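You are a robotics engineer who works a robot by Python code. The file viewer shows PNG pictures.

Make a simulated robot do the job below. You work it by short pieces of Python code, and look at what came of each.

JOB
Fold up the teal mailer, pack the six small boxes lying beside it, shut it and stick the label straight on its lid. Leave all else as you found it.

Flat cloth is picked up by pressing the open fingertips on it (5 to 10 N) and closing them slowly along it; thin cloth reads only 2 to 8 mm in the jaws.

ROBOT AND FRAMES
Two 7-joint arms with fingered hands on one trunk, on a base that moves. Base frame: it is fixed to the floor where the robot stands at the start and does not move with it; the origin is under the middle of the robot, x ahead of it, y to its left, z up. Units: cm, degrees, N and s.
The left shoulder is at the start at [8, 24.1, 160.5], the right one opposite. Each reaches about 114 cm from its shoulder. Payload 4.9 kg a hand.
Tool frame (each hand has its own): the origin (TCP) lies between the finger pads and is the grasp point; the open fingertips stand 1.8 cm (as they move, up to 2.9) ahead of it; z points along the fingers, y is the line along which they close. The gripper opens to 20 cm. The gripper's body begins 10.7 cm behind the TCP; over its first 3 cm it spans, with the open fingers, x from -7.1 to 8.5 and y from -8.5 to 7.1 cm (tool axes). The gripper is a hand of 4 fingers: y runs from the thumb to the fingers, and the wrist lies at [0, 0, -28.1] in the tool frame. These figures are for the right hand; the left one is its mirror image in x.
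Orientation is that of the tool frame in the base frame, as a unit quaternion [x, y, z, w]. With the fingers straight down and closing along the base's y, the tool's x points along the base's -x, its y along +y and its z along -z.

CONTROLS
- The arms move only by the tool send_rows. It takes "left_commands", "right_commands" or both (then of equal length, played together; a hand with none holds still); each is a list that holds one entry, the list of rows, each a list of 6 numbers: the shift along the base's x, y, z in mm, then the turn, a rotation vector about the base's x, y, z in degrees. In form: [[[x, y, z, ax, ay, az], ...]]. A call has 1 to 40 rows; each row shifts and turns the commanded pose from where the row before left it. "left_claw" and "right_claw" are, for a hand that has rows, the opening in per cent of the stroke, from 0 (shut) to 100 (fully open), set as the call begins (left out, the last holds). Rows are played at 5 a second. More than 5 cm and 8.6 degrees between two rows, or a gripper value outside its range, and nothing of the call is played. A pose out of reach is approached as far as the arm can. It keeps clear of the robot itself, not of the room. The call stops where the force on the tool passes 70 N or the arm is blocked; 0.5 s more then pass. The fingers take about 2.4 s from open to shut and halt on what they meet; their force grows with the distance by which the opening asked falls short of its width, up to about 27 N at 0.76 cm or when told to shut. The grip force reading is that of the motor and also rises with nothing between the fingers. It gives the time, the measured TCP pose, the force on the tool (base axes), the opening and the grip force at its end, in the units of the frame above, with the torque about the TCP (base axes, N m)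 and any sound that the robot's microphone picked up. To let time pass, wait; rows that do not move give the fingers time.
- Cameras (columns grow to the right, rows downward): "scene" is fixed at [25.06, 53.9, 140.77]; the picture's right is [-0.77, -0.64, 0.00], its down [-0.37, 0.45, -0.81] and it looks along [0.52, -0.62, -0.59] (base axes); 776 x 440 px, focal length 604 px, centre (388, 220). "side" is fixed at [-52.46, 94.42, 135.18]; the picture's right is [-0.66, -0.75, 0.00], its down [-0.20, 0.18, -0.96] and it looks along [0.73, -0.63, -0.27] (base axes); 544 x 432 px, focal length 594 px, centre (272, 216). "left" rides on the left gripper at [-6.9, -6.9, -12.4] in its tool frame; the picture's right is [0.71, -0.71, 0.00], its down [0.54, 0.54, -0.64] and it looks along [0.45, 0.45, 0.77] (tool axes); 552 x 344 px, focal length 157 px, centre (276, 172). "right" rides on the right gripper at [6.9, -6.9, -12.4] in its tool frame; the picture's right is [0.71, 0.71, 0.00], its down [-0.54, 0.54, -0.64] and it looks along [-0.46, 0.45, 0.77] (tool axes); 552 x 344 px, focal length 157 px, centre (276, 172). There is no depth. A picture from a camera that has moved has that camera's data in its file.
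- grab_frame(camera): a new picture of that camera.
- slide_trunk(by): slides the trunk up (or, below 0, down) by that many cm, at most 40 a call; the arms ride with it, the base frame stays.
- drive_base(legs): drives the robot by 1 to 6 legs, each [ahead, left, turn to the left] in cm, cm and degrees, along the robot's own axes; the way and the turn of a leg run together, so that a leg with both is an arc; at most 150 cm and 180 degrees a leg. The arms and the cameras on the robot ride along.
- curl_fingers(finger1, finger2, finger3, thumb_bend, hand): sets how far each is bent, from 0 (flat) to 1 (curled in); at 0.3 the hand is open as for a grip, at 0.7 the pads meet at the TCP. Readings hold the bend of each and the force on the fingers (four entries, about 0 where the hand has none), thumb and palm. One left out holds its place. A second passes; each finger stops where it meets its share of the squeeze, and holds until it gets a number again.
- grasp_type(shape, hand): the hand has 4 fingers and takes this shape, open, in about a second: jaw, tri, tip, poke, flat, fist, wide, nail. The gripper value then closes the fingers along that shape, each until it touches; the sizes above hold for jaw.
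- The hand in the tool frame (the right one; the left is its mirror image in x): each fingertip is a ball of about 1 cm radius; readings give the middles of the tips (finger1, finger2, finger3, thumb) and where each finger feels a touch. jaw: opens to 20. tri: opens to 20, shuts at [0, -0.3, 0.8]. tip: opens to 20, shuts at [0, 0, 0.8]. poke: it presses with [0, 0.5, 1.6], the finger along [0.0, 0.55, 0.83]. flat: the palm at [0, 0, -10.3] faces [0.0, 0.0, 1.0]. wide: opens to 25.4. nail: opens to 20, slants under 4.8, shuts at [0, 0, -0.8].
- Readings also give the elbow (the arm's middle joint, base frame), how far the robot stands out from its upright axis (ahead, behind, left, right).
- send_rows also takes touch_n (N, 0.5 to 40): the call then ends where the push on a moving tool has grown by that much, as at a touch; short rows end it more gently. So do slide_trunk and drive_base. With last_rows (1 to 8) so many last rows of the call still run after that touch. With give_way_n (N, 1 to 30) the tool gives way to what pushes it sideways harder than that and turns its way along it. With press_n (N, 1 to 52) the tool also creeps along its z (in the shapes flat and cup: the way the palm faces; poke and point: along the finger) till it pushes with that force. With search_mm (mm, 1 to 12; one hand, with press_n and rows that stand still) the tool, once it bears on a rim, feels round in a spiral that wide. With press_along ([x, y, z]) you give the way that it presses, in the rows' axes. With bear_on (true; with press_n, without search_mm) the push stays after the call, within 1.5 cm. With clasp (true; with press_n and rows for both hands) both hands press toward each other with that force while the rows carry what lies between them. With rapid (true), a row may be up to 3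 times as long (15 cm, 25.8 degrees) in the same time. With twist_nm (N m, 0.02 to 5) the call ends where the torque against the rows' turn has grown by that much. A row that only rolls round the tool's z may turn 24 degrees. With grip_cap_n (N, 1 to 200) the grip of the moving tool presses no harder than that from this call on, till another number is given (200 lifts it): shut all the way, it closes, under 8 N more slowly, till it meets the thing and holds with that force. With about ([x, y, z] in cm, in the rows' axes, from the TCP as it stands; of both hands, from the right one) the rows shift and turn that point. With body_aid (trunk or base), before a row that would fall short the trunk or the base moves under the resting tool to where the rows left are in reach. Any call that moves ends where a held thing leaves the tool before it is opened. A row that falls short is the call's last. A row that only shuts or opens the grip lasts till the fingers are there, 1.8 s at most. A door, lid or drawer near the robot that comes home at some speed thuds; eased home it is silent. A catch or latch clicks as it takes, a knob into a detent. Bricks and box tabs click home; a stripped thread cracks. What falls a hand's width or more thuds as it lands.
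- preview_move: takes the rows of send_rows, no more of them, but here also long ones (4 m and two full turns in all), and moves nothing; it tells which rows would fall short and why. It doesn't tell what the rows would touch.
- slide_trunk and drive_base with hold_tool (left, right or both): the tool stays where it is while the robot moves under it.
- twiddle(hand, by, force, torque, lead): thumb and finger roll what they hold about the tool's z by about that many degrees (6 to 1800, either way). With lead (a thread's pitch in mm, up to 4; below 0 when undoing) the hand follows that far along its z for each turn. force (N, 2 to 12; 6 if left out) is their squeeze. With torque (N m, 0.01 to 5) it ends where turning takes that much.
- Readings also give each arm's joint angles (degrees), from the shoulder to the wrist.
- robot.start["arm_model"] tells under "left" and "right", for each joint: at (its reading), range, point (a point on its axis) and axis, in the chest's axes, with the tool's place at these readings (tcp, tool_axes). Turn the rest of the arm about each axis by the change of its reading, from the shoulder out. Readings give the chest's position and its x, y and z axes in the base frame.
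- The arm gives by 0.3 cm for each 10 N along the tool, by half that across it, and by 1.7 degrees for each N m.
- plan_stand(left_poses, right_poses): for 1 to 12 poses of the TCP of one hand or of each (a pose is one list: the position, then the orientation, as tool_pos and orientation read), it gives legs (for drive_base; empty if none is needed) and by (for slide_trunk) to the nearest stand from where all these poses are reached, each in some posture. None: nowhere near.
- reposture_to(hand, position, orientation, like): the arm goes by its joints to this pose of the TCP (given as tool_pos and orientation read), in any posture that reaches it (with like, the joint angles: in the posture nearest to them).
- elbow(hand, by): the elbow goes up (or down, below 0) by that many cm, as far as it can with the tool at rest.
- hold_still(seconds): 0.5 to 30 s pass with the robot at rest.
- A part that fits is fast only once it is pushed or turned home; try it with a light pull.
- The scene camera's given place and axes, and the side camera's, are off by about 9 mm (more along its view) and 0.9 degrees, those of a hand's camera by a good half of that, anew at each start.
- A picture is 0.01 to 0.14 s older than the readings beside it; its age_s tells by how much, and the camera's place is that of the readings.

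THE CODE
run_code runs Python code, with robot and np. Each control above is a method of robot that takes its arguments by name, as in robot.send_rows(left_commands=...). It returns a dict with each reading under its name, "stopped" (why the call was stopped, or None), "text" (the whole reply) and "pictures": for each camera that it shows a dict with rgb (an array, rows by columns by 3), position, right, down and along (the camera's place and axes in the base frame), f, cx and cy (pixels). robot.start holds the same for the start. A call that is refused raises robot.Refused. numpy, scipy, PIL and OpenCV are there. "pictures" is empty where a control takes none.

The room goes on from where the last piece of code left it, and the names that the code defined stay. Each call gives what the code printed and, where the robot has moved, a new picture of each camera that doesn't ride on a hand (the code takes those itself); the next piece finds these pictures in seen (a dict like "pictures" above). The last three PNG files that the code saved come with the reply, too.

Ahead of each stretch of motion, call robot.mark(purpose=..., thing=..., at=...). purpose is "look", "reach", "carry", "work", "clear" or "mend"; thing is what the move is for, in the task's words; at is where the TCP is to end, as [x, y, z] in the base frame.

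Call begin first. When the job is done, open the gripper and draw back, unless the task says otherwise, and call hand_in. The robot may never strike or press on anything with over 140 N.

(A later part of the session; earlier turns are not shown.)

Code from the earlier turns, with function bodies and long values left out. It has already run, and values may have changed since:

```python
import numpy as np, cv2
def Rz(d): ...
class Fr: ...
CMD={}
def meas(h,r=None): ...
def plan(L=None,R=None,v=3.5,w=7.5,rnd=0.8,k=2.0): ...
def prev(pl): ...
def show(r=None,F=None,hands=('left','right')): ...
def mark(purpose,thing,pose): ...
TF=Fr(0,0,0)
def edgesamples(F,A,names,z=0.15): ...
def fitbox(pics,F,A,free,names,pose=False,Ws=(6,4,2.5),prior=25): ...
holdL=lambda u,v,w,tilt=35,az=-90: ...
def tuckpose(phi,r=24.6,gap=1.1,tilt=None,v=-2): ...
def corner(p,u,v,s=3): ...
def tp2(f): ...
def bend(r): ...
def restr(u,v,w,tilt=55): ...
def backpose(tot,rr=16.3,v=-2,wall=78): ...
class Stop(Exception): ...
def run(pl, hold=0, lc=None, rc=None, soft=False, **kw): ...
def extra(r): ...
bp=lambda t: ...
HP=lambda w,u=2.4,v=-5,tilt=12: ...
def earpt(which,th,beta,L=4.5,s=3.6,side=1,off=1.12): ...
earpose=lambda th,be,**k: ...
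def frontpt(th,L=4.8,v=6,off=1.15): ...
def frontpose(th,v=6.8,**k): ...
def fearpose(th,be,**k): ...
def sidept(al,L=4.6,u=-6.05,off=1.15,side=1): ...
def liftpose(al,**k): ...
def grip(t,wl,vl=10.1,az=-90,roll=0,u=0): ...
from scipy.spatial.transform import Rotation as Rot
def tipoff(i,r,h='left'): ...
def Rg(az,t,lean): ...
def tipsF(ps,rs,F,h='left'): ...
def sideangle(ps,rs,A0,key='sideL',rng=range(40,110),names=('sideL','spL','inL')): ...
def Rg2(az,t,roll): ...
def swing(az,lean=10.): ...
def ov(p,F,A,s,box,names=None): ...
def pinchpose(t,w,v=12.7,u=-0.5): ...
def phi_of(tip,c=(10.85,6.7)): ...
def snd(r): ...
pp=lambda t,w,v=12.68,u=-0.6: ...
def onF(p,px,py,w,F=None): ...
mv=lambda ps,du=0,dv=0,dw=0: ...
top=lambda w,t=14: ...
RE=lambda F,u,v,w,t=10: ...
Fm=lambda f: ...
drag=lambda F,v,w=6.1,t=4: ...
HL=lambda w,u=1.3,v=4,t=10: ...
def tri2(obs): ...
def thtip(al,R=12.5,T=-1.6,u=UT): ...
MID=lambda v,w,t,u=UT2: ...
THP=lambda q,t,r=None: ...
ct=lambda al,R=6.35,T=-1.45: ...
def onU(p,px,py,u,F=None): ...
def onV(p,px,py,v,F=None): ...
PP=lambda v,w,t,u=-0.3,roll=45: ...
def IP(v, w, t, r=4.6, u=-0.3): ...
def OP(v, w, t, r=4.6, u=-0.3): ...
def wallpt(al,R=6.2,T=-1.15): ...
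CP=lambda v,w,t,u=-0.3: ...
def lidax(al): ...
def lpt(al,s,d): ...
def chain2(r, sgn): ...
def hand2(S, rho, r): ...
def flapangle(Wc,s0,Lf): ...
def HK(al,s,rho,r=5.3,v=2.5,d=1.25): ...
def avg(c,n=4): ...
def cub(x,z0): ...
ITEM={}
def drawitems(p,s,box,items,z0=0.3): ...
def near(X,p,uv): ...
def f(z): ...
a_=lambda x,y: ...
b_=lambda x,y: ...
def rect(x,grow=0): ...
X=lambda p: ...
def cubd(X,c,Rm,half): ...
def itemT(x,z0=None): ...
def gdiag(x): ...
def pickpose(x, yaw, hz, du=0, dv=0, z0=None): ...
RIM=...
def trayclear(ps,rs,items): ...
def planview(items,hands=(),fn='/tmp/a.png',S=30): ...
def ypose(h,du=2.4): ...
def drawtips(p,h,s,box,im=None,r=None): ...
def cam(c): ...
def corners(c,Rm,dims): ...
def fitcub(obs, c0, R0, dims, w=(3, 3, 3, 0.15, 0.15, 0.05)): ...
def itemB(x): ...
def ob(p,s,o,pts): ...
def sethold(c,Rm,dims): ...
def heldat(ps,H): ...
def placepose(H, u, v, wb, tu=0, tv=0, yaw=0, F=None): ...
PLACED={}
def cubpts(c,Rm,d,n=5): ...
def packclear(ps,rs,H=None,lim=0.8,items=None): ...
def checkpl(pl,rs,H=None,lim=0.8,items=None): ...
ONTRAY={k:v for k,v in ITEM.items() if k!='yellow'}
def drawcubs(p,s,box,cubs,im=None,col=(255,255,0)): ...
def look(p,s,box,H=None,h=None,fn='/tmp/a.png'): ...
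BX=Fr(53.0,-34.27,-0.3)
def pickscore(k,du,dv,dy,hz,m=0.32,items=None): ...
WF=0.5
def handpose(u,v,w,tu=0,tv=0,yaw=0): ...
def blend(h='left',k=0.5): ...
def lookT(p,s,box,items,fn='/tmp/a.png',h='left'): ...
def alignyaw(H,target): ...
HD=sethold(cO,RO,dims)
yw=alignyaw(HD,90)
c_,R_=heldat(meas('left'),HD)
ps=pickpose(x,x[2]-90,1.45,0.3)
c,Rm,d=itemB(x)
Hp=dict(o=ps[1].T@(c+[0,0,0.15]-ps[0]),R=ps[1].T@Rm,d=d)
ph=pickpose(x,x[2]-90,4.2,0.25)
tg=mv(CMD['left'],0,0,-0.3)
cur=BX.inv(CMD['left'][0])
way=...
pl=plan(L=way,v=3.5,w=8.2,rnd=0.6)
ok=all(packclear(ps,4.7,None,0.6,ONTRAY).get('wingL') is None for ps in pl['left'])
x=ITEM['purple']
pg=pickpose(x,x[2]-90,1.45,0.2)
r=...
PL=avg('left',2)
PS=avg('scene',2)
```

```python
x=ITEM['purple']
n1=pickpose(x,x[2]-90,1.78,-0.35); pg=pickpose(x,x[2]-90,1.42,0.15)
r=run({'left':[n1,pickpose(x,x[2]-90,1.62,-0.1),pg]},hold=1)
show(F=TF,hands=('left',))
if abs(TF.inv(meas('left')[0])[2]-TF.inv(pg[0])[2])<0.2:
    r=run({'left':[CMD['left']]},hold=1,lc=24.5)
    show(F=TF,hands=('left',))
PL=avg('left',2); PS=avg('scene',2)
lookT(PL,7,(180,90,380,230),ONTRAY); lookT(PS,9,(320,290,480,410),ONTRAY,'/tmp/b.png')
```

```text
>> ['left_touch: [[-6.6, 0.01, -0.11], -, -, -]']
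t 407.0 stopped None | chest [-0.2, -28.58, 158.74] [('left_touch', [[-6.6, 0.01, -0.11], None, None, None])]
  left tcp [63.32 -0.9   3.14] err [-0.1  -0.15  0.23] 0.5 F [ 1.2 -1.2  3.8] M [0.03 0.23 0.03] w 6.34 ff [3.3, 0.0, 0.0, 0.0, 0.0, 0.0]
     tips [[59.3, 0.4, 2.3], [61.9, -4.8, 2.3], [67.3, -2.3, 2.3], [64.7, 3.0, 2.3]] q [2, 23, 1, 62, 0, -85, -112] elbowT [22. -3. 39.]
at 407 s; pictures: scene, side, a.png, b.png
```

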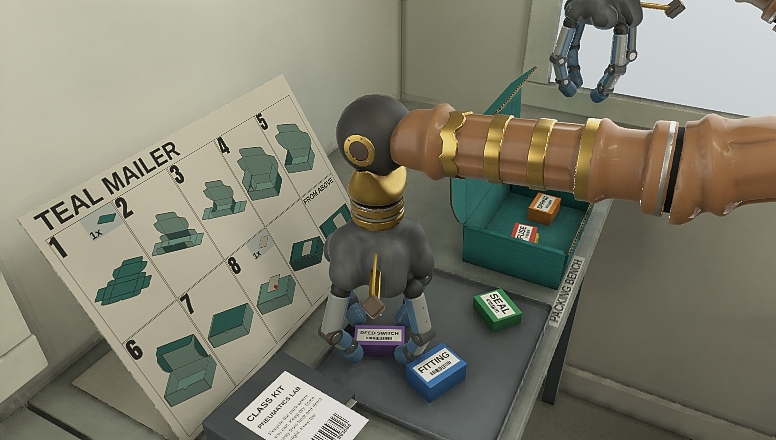

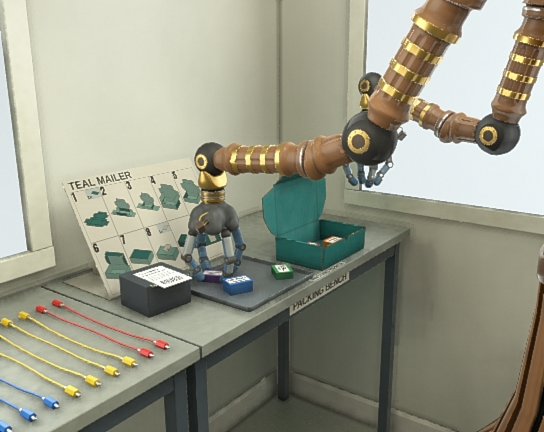

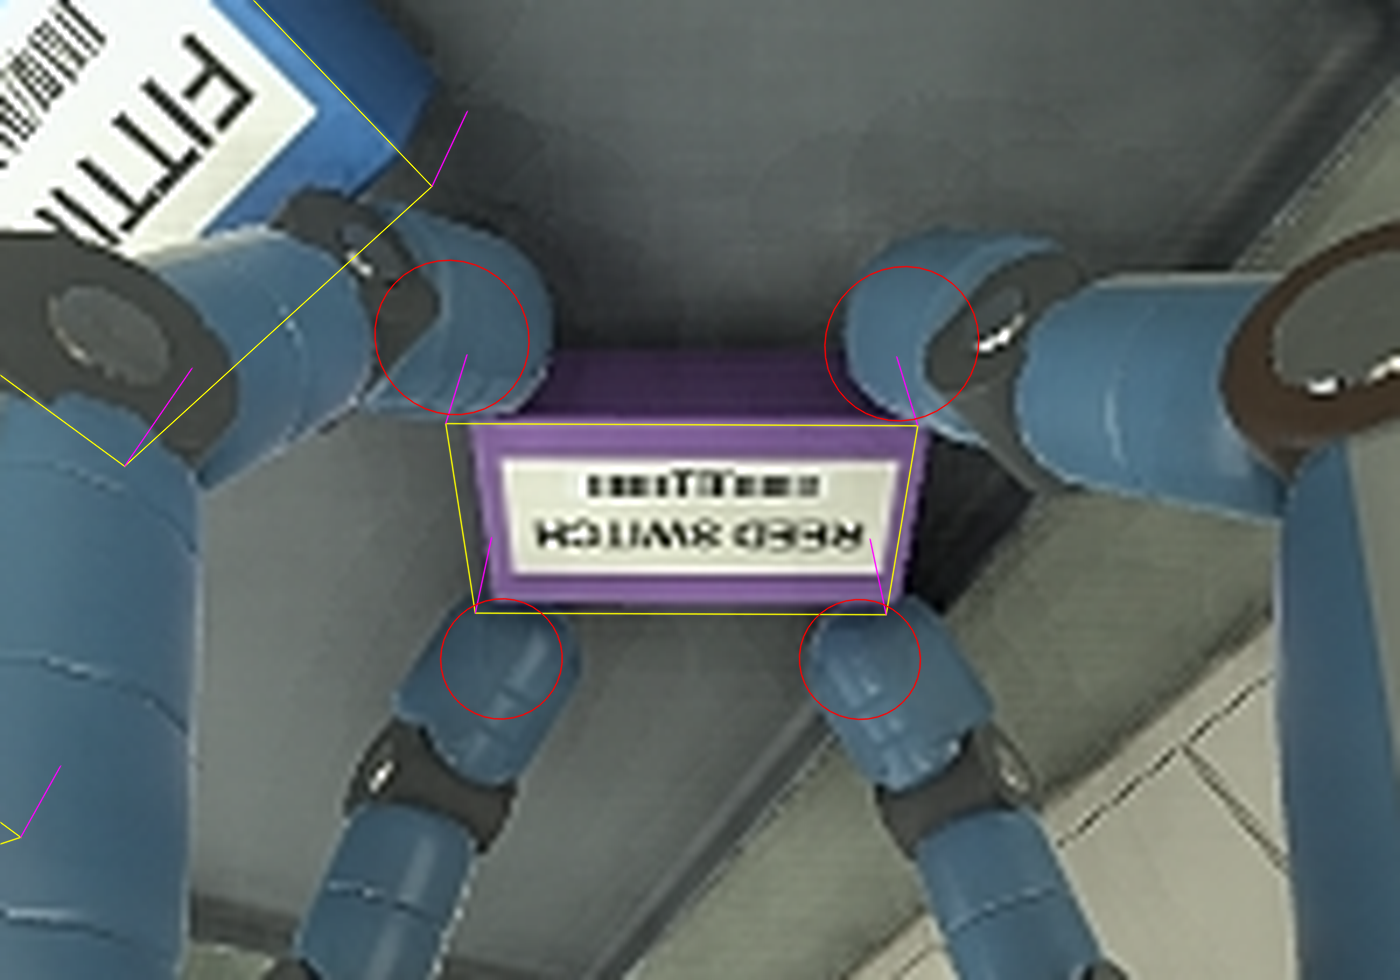

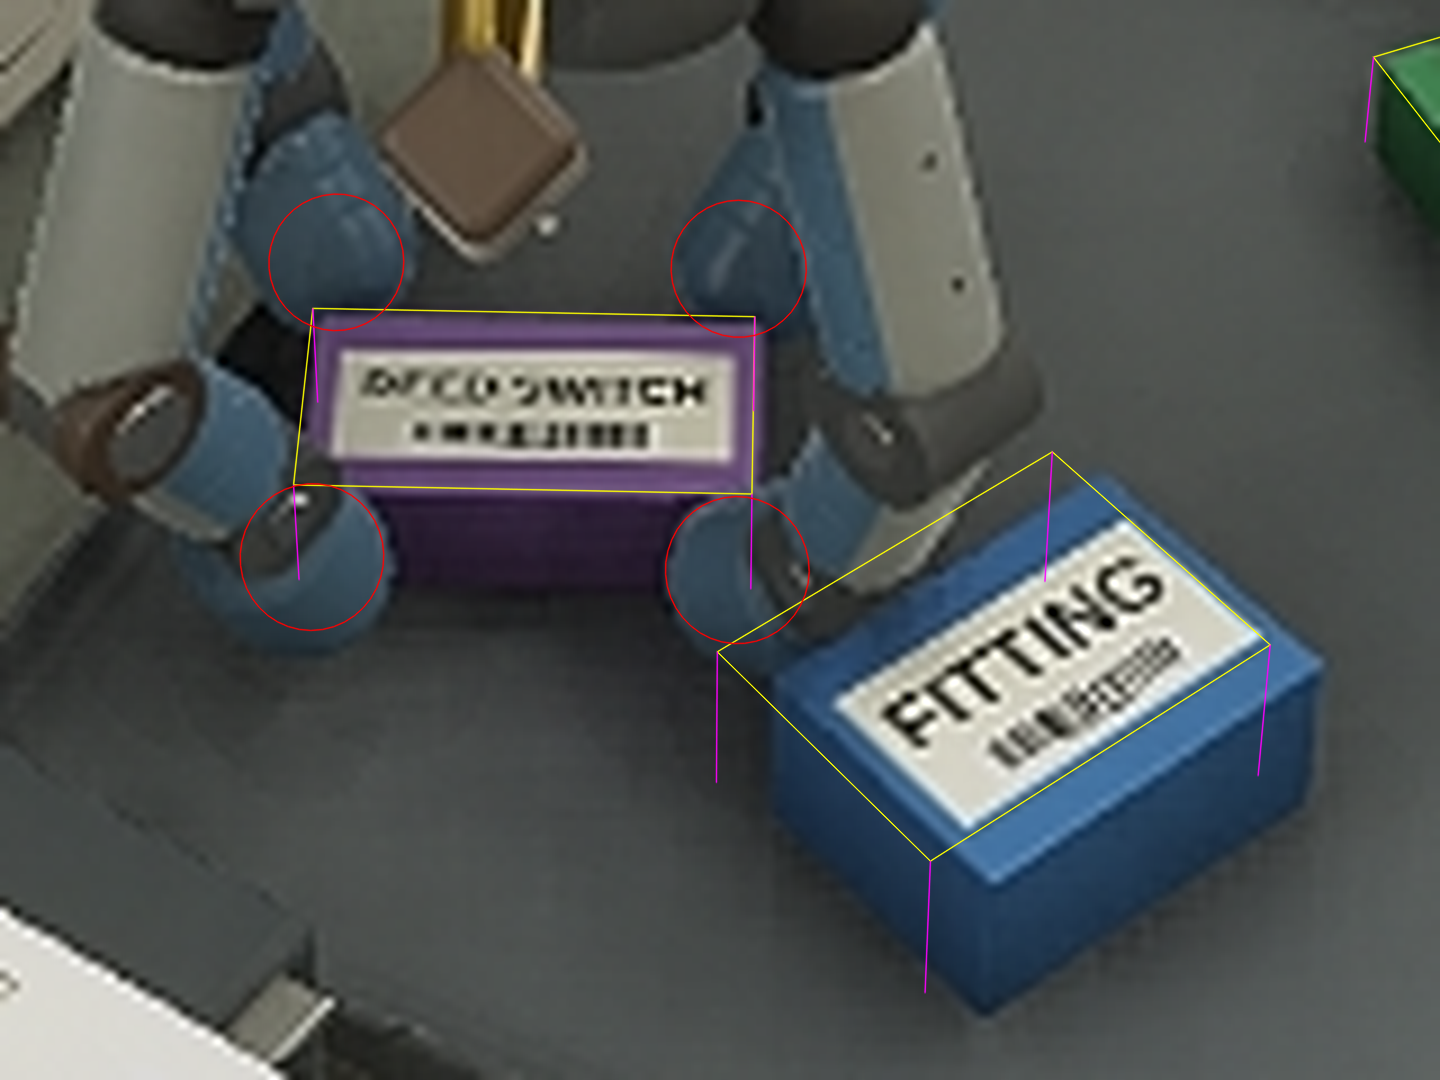

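```python
x=ITEM['purple']
pg=pickpose(x,x[2]-90,1.42,0.5)
r=run({'left':[pg]},hold=0); print(r['left_finger forces'],TF.inv(meas('left')[0]).round(2))
r=run({'left':[CMD['left']]},hold=1,lc=24.5)
show(F=TF,hands=('left',))
PL=avg('left',2); PS=avg('scene',2)
lookT(PL,7,(180,90,380,230),ONTRAY); lookT(PS,9,(320,290,480,410),ONTRAY,'/tmp/b.png')
```

```text
>> ['left_touch: [[-6.95, -0.08, -0.3], -, -, -]']
[1.5, 0.0, 0.0, 0.0, 0.0, 0.0] [63.47 -0.64  3.03]
  >> ['left_mean force: [0.09, -0.09, 0.09]', 'left_touch: [[-2.39, -0.14, 0.69], [0.03, 2.33, 0.5], [2.83, 0.15, 0.59], [0.38, -2.46, 0.65]]', 'right_mean force: [-0.07, 0.05, 0.0]']
t 409.7 stopped None | chest [-0.18, -28.53, 158.74] [('left_touch', [[-2.39, -0.14, 0.69], [0.03, 2.33, 0.5], [2.83, 0.15, 0.59], [0.38, -2.46, 0.65]])]
  left tcp [63.68 -0.7   2.96] err [-0.05 -0.1   0.05] 0.3 F [-0.1  1.   0. ] M [-0.    0.03  0.02] w 5.24 ff [12.8, 11.4, 15.4, 0.0, 14.1, 0.0]
     tips [[61.3, 0.8, 2.5], [63.2, -3.6, 2.5], [66.5, -2.3, 2.3], [64.7, 2.1, 2.4]] q [2, 23, 1, 62, 0, -84, -112] elbowT [23. -3. 39.]
at 410 s; pictures: scene, side, a.png, b.png
```

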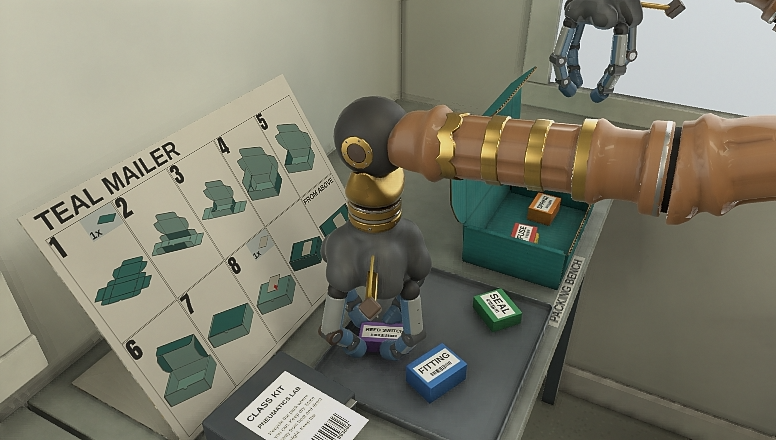

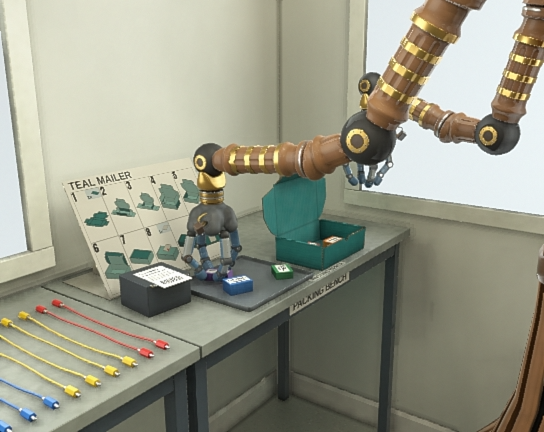

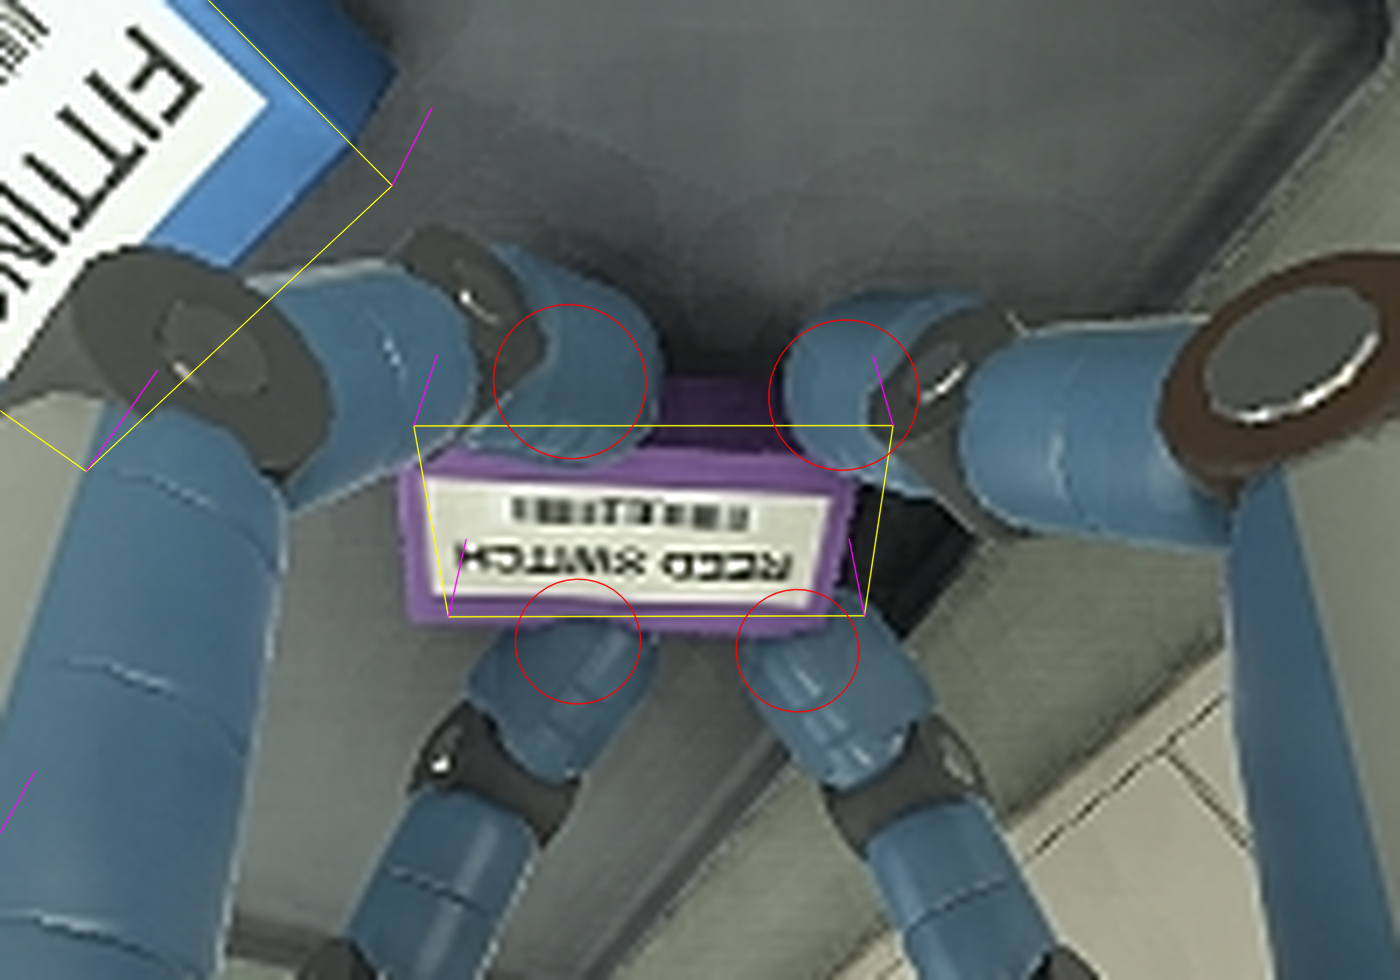

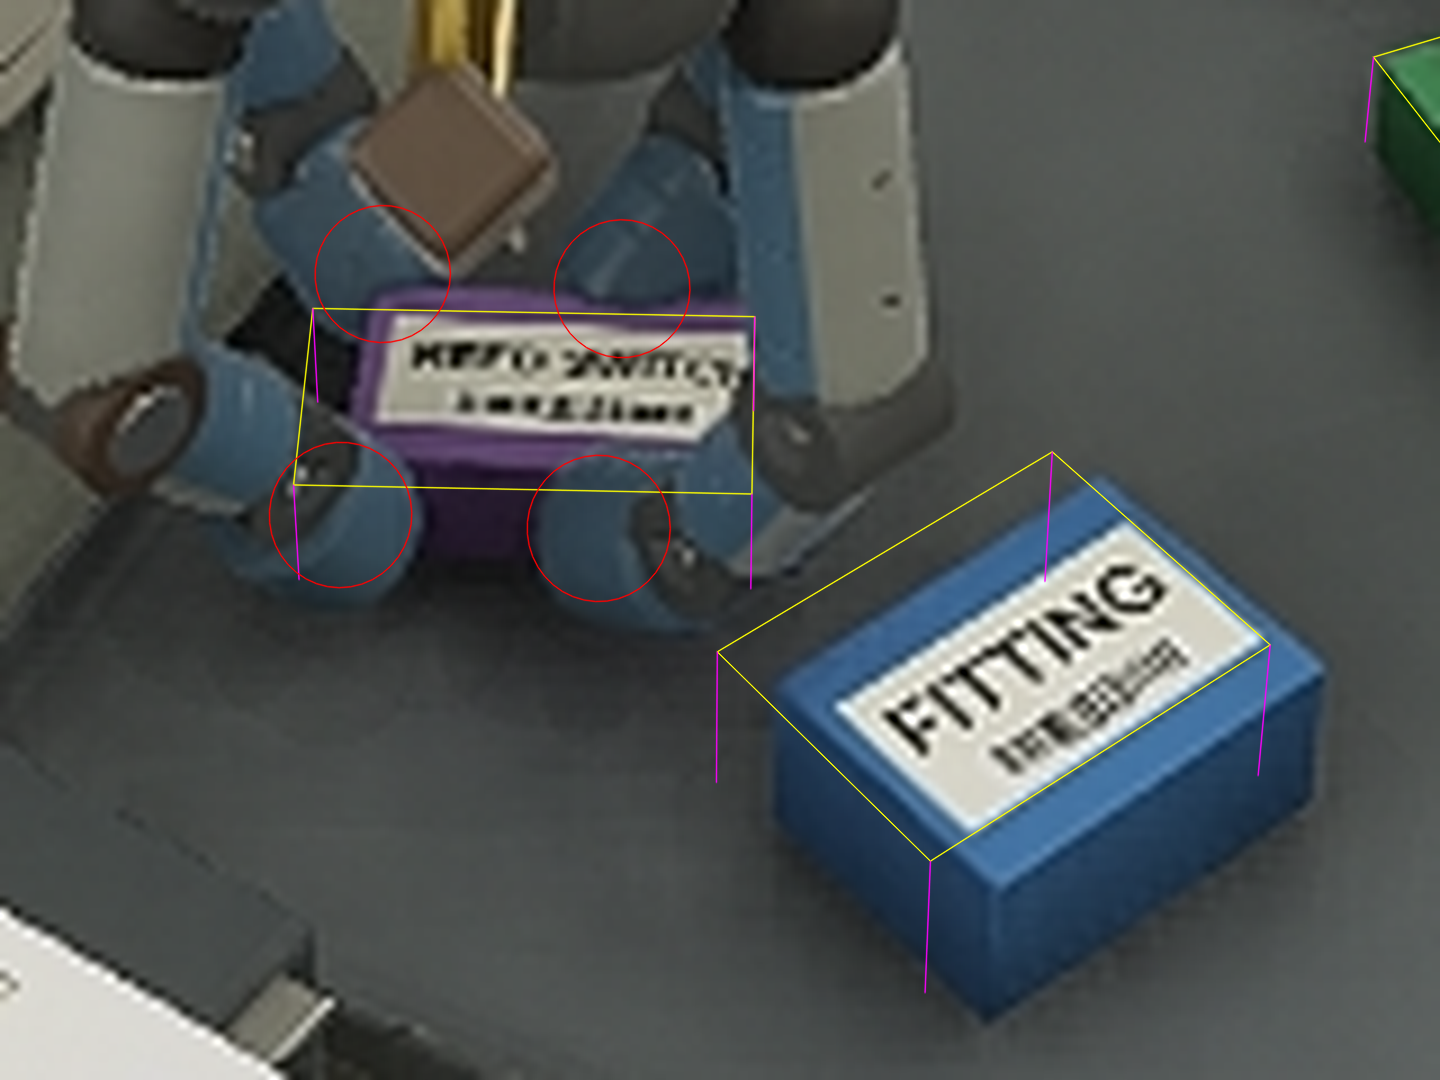

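```python
c0,R0,dims=itemB(ITEM['blue'])
cb,Rb=fitcub(ob(PS,9,(320,290),[(776,690),(1100,476),(1327,666),(994,890),(989,1024),(1312,797)]),c0+TF.R@[-0.8,0.1,0],R0,dims,w=(3,3,100,5,5,0.05))
ITEM['blue'][:2]=TF.inv(cb)[:2]; ITEM['blue'][2]=Rot.from_matrix(TF.R.T@Rb).as_euler('ZYX',degrees=True)[0]; print(ITEM['blue'])
c0,R0,dims=itemB(ITEM['purple'])
cP,RP=fitcub(ob(PS,9,(320,290),[(372,289),(349,452)])+ob(PL,7,(180,90),[(394,447),(410,620),(822,638),(860,462)]),c0+TF.R@[-0.5,-0.4,0.3],TF.R@Rz(25.8-2),dims)
print(TF.inv(cP).round(2),Rot.from_matrix(TF.R.T@RP).as_euler('ZYX',degrees=True).round(1))
HD=sethold(cP,RP,dims)
ONTRAY.pop('purple',None)
yw=alignyaw(HD,90); print(yw)
topO=WF+2.25
end=placepose(HD,-0.2,-5.95,topO+0.7,2.5,3,yw)
p0=CMD['left']
way=[mv(p0,0,0,2.6),handpose(5,30,9.0,0,0,-55),handpose(-1,24,10.6,0,0,-42),handpose(-3.6,15,11.0,4,0,-28),handpose(-3.7,3,10.8,7,0,-8),placepose(HD,-3.1,-5.4,7.9,8,3,yw),placepose(HD,-1.5,-5.9,5.4,6,3,yw),end]
pl=plan(L=way,v=3.3,w=8.2,rnd=0.6)
print(BX.inv(end[0]).round(2),packclear(mv(end,0,0,-0.8),4.1,None,1.0))
checkpl(pl,3.6,HD,1.0,ONTRAY); prev(pl)
```

```text
fitcub shift [-0.06 -0.02 -0.   -0.    0.    1.6 ] rms 0.23 [(1, -1, 1), (-1, -1, 1), (-1, 1, 1), (1, 1, 1), (1, 1, -1), (-1, 1, -1)]
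[54.331719    1.02969939 66.58060413  5.96371192  4.44760157  2.63054564]
fitcub shift [ 0.29 -0.26 -0.52  1.69  1.57 -1.48] rms 0.88 [(1, -1, 1), (1, 1, 1), (-1, 1, 1), (-1, -1, 1), (1, -1, 1), (1, 1, 1)]
[63.01 -1.53  1.44] [22.3  0.3  2.3]
box euler at yaw0 [86.4  0.6  2.3]
3.5601498990442053
[-0.78 -4.93  6.07] {'front': (0.9, 'thmid'), 'spR': (0.4, 'f1mid'), 'inR': (0.4, 'f1mid')}
17 [-0.8 -4.9  6.1] {'box-orange': 0.72}
preview 18 rows: every row is in reach
left fingertips at the last pose, as now bent (base frame): [[57.3, -29.8, 85.7], [61.9, -28.6, 85.8], [61.3, -25.2, 85.5], [56.6, -26.2, 85.3]]
at 410 s; pictures: scene, side
```

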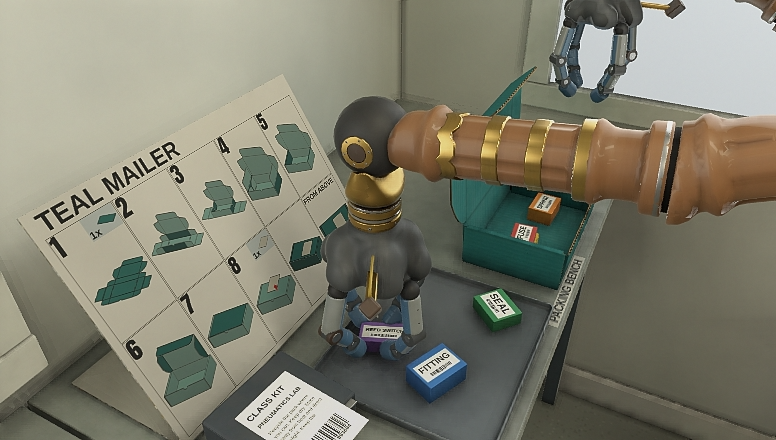

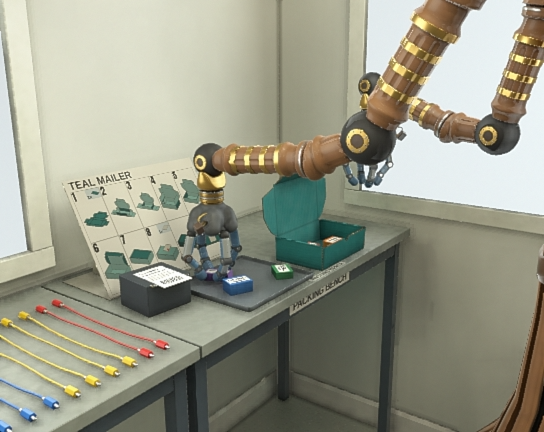

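```python
cP,RP=fitcub(ob(PS,9,(320,290),[(372,289),(349,452)])+ob(PL,7,(180,90),[(394,447),(410,620),(822,638),(860,462)]),c0+TF.R@[-0.5,-0.4,0.2],TF.R@Rz(25.8-2),dims,w=(3,3,100,1,1,0.05))
print(TF.inv(cP).round(2),Rot.from_matrix(TF.R.T@RP).as_euler('ZYX',degrees=True).round(1))
HD=sethold(cP,RP,dims); yw=alignyaw(HD,90); print(yw)
end=placepose(HD,-0.2,-5.95,topO+0.8,2.5,4,yw)
way=[mv(p0,0,0,2.6),handpose(5,30,9.0,0,0,-55),handpose(-1,24,10.6,0,0,-42),handpose(-3.6,15,11.0,4,0,-28),handpose(-3.7,3,10.8,7,0,-8),placepose(HD,-3.1,-5.3,8.2,8,4,yw),placepose(HD,-1.5,-5.8,5.6,6,4,yw),end]
pl=plan(L=way,v=3.3,w=8.2,rnd=0.6)
print(BX.inv(end[0]).round(2),packclear(mv(end,0,0,-0.8),4.1,None,1.0))
checkpl(pl,3.6,HD,1.0,ONTRAY)
mark('carry','purple small box (REED SWITCH)',end)
r=run(pl)
show(F=BX,hands=('left',))
PL=avg('left',2); PR=avg('right',2)
look(PL,5,(130,60,410,260),HD,'left'); look(PR,7,(330,45,510,180),HD,None,'/tmp/b.png')
```

```text
fitcub shift [ 0.13 -0.03 -0.02  0.46  0.47 -1.12] rms 1.19 [(1, -1, 1), (1, 1, 1), (-1, 1, 1), (-1, -1, 1), (1, -1, 1), (1, 1, 1)]
[62.9  -1.28  1.84] [22.7  0.1  0.6]
box euler at yaw0 [86.8  0.4  0.7]
3.2142733645303707
[-0.47 -4.93  5.85] {'spR': (0.4, 'f1mid'), 'inR': (0.4, 'f1mid'), 'orange': (0.84, 'f3tip')}
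17 [-0.5 -4.9  5.8] {'box-orange': 0.82}
  >> ['left_touch: [[-2.56, -0.13, 0.49], [-0.03, 2.38, 0.63], [2.68, 0.09, 0.61], [0.38, -2.54, 0.59]]']
t 414.6 stopped None | chest [-0.3, -28.69, 158.69] [('left_touch', [[-2.56, -0.13, 0.49], [-0.03, 2.38, 0.63], [2.68, 0.09, 0.61], [0.38, -2.54, 0.59]])]
  left tcp [-0.62 -5.02  5.82] err [-0.14 -0.09 -0.03] 0.4 F [-0.5 -0.3 -1.1] M [0.02 0.01 0.01] w 5.24 ff [12.0, 11.0, 14.0, 0.0, 13.0, 0.0]
     tips [[-2.9, -6.9, 5.3], [1.8, -6.7, 5.6], [1.9, -3.1, 5.2], [-2.9, -3.0, 5.1]] q [-28, 20, -10, 71, 5, -86, -5] elbowT [ 18. -13.  38.]
at 415 s; pictures: scene, side, a.png, b.png
```

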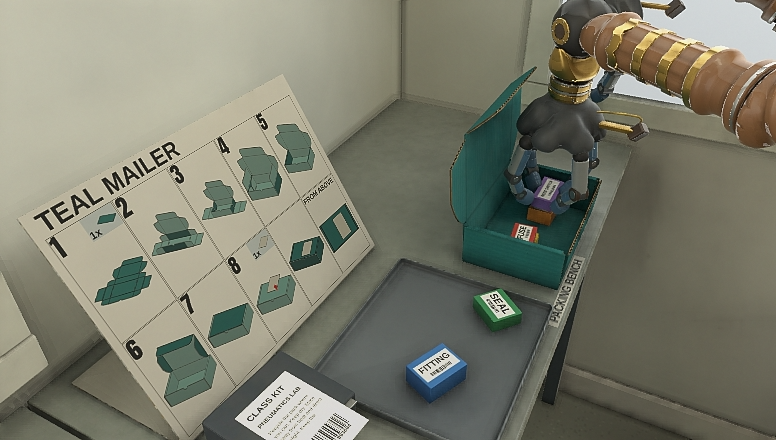

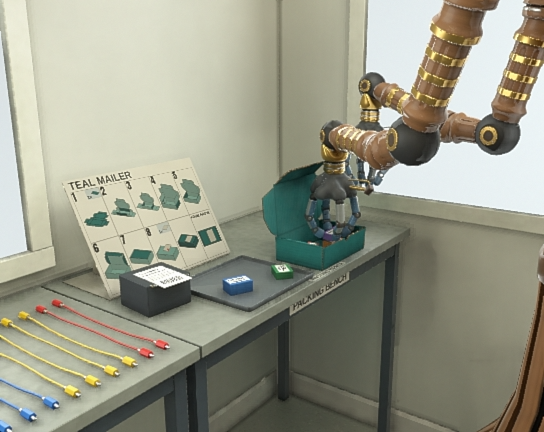

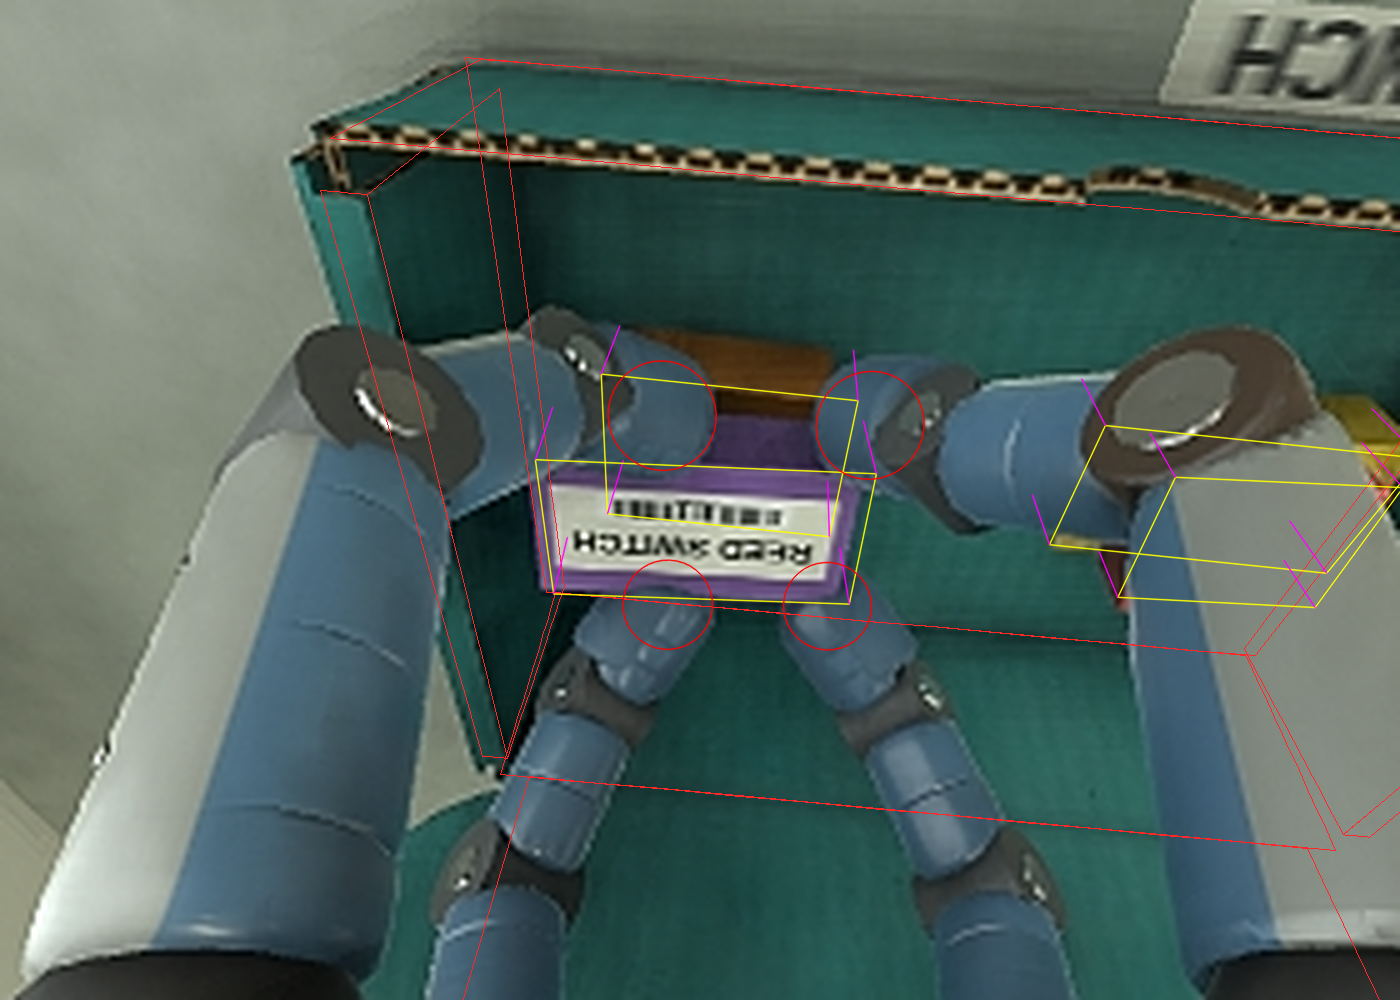

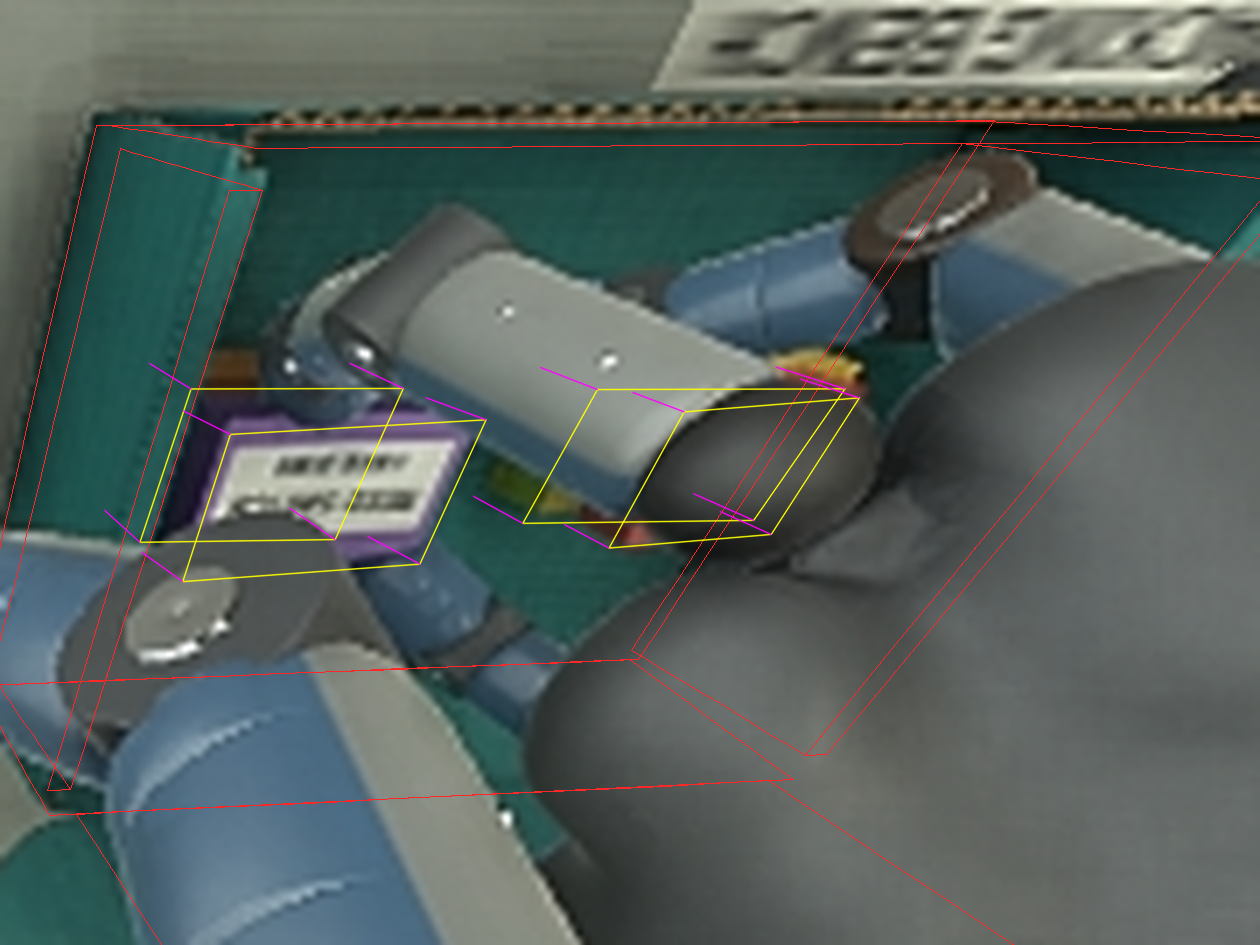

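```python
print('disp corner',np.round(onF(PS,354.4,393.2,7.3,TF),2))
blend('left',0.5)
tg=placepose(HD,-0.1,-5.95,topO-0.15,1.5,3,yw-2)
mark('carry','purple small box (REED SWITCH)',tg)
r=run(plan(L=[tg],v=0.35,w=1,k=0.5),hold=2)
show(F=BX,hands=('left',))
c_,R_=heldat(meas('left'),HD); print('box centre',BX.inv(c_).round(2))
PLACED['orange']=(BX.p([-0.15,-6.05,WF+1.1]),BX.R@Rz(89),np.array(ITEM['orange'][3:6]))
PLACED['purple']=(BX.p([-0.2,-6.1,topO+0.97]),BX.R@Rz(90),np.array(ITEM['purple'][3:6]))
x=ITEM['blue']
bh=pickpose(x,x[2],4.8,0)
print(trayclear(pickpose(x,x[2],2.1,0),4.7,ONTRAY))
cur=BX.inv(CMD['left'][0])
way=[handpose(-0.6,cur[1]+0.2,7.0,4,3,1),handpose(-1.8,cur[1]+1,8.8,7,2,0),handpose(-3.4,cur[1]+3.5,10.5,8,0,0),handpose(-3.6,16,10.8,4,0,25),handpose(-1.5,27,10.0,0,0,50),mv(bh,-0.5,-1.5,2.0),bh]
pl=plan(L=way,v=3.5,w=8.2,rnd=0.6)
checkpl(pl,4.3,None,1.0,ONTRAY); print([trayclear(ps,4.3,{}) for ps in pl['left'][-4:]])
```

```text
disp corner [59.26 11.91  7.3 ]
  >> ['left_mean force: [-0.9, -0.75, 4.57]', 'left_touch: [[-2.49, 0.04, 0.72], [-0.04, 2.38, 0.62], [2.7, 0.05, 0.53], [0.43, -2.56, 0.64]]', 'right_mean force: [0.02, 0.38, -0.22]']
t 416.1 stopped None | chest [-0.36, -28.69, 158.77] [('left_touch', [[-2.49, 0.04, 0.72], [-0.04, 2.38, 0.62], [2.7, 0.05, 0.53], [0.43, -2.56, 0.64]])]
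  left tcp [-0.4  -5.15  5.  ] err [-0.08 -0.21  0.16] 0.3 F [-1.1  0.7  3.8] M [0.12 0.11 0.04] w 5.3 ff [13.2, 12.3, 15.7, 0.0, 16.2, 0.0]
     tips [[-2.8, -6.9, 4.5], [2.0, -7.0, 4.7], [2.2, -3.4, 4.5], [-2.6, -3.0, 4.3]] q [-28, 21, -10, 68, 5, -86, -7] elbowT [ 18. -14.  38.]
box centre [-0.18 -6.16  3.94]
{'blue': (0.15, 'f2tip'), 'disp': (0.63, 'f3mid')}
0 [-0.5 -4.8  6.2] {'spR': (0.9, 'f1dist'), 'inR': (0.9, 'f1dist'), 'purple': (0.47, 'f2tip')}
1 [-1.6 -3.9  8.4] {'tuck': (0.9, 'body')}
[{}, {}, {}, {'disp': (1.41, 'f3mid')}]
at 416 s; pictures: scene, side
```

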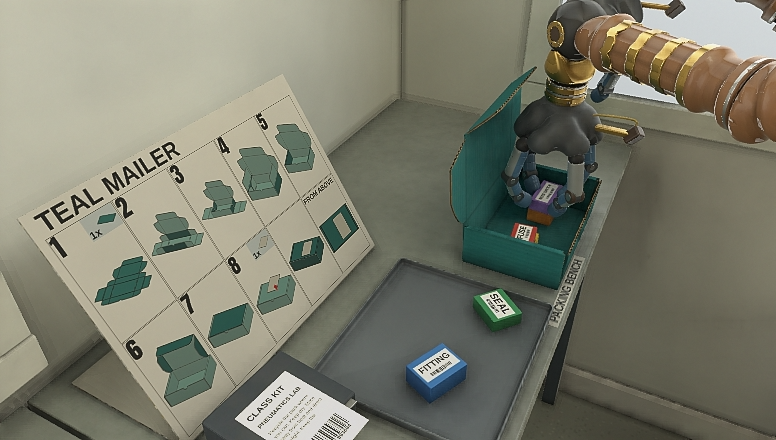

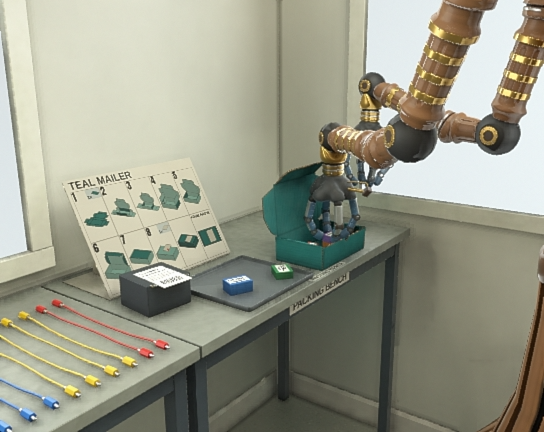

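```python
mark('clear','purple small box (REED SWITCH)',way[2])
r=run({'left':[mv(CMD['left'],0,0.05,0.1)]},hold=1,lc=32)
print(r['left_finger forces'],r['left_grip_width'])
mark('reach','blue small box (FITTING)',bh)
pl=plan(L=way,v=3.5,w=8.2,rnd=0.6)
r=run(pl)
show(F=TF,hands=('left',))
PL=avg('left',3); PR=avg('right',2); PS=avg('scene',2)
lookT(PL,6,(150,70,400,240),ONTRAY); look(PR,7,(330,45,510,180),None,None,'/tmp/b.png'); lookT(PS,7,(360,280,540,430),ONTRAY,'/tmp/c.png')
```

```text
[0.1, 0.1, 0.0, 0.0, 0.0, 0.1] 6.2
t 421.1 stopped None | chest [-0.28, -28.63, 158.79] []
  left tcp [54.42  0.86  6.47] err [ 0.09 -0.17  0.18] 0.2 F [ 0.7 -0.1  0.3] M [-0.01 -0.04  0.03] w 6.35 ff [0.1, 0.0, 0.0, 0.1, 0.0, 0.0]
     tips [[55.9, -2.9, 5.6], [58.2, 2.4, 5.6], [52.9, 4.8, 5.7], [50.6, -0.7, 5.6]] q [-3, 10, 9, 85, -2, -95, 15] elbowT [12. -4. 36.]
at 421 s; pictures: scene, side, a.png, b.png, c.png
```

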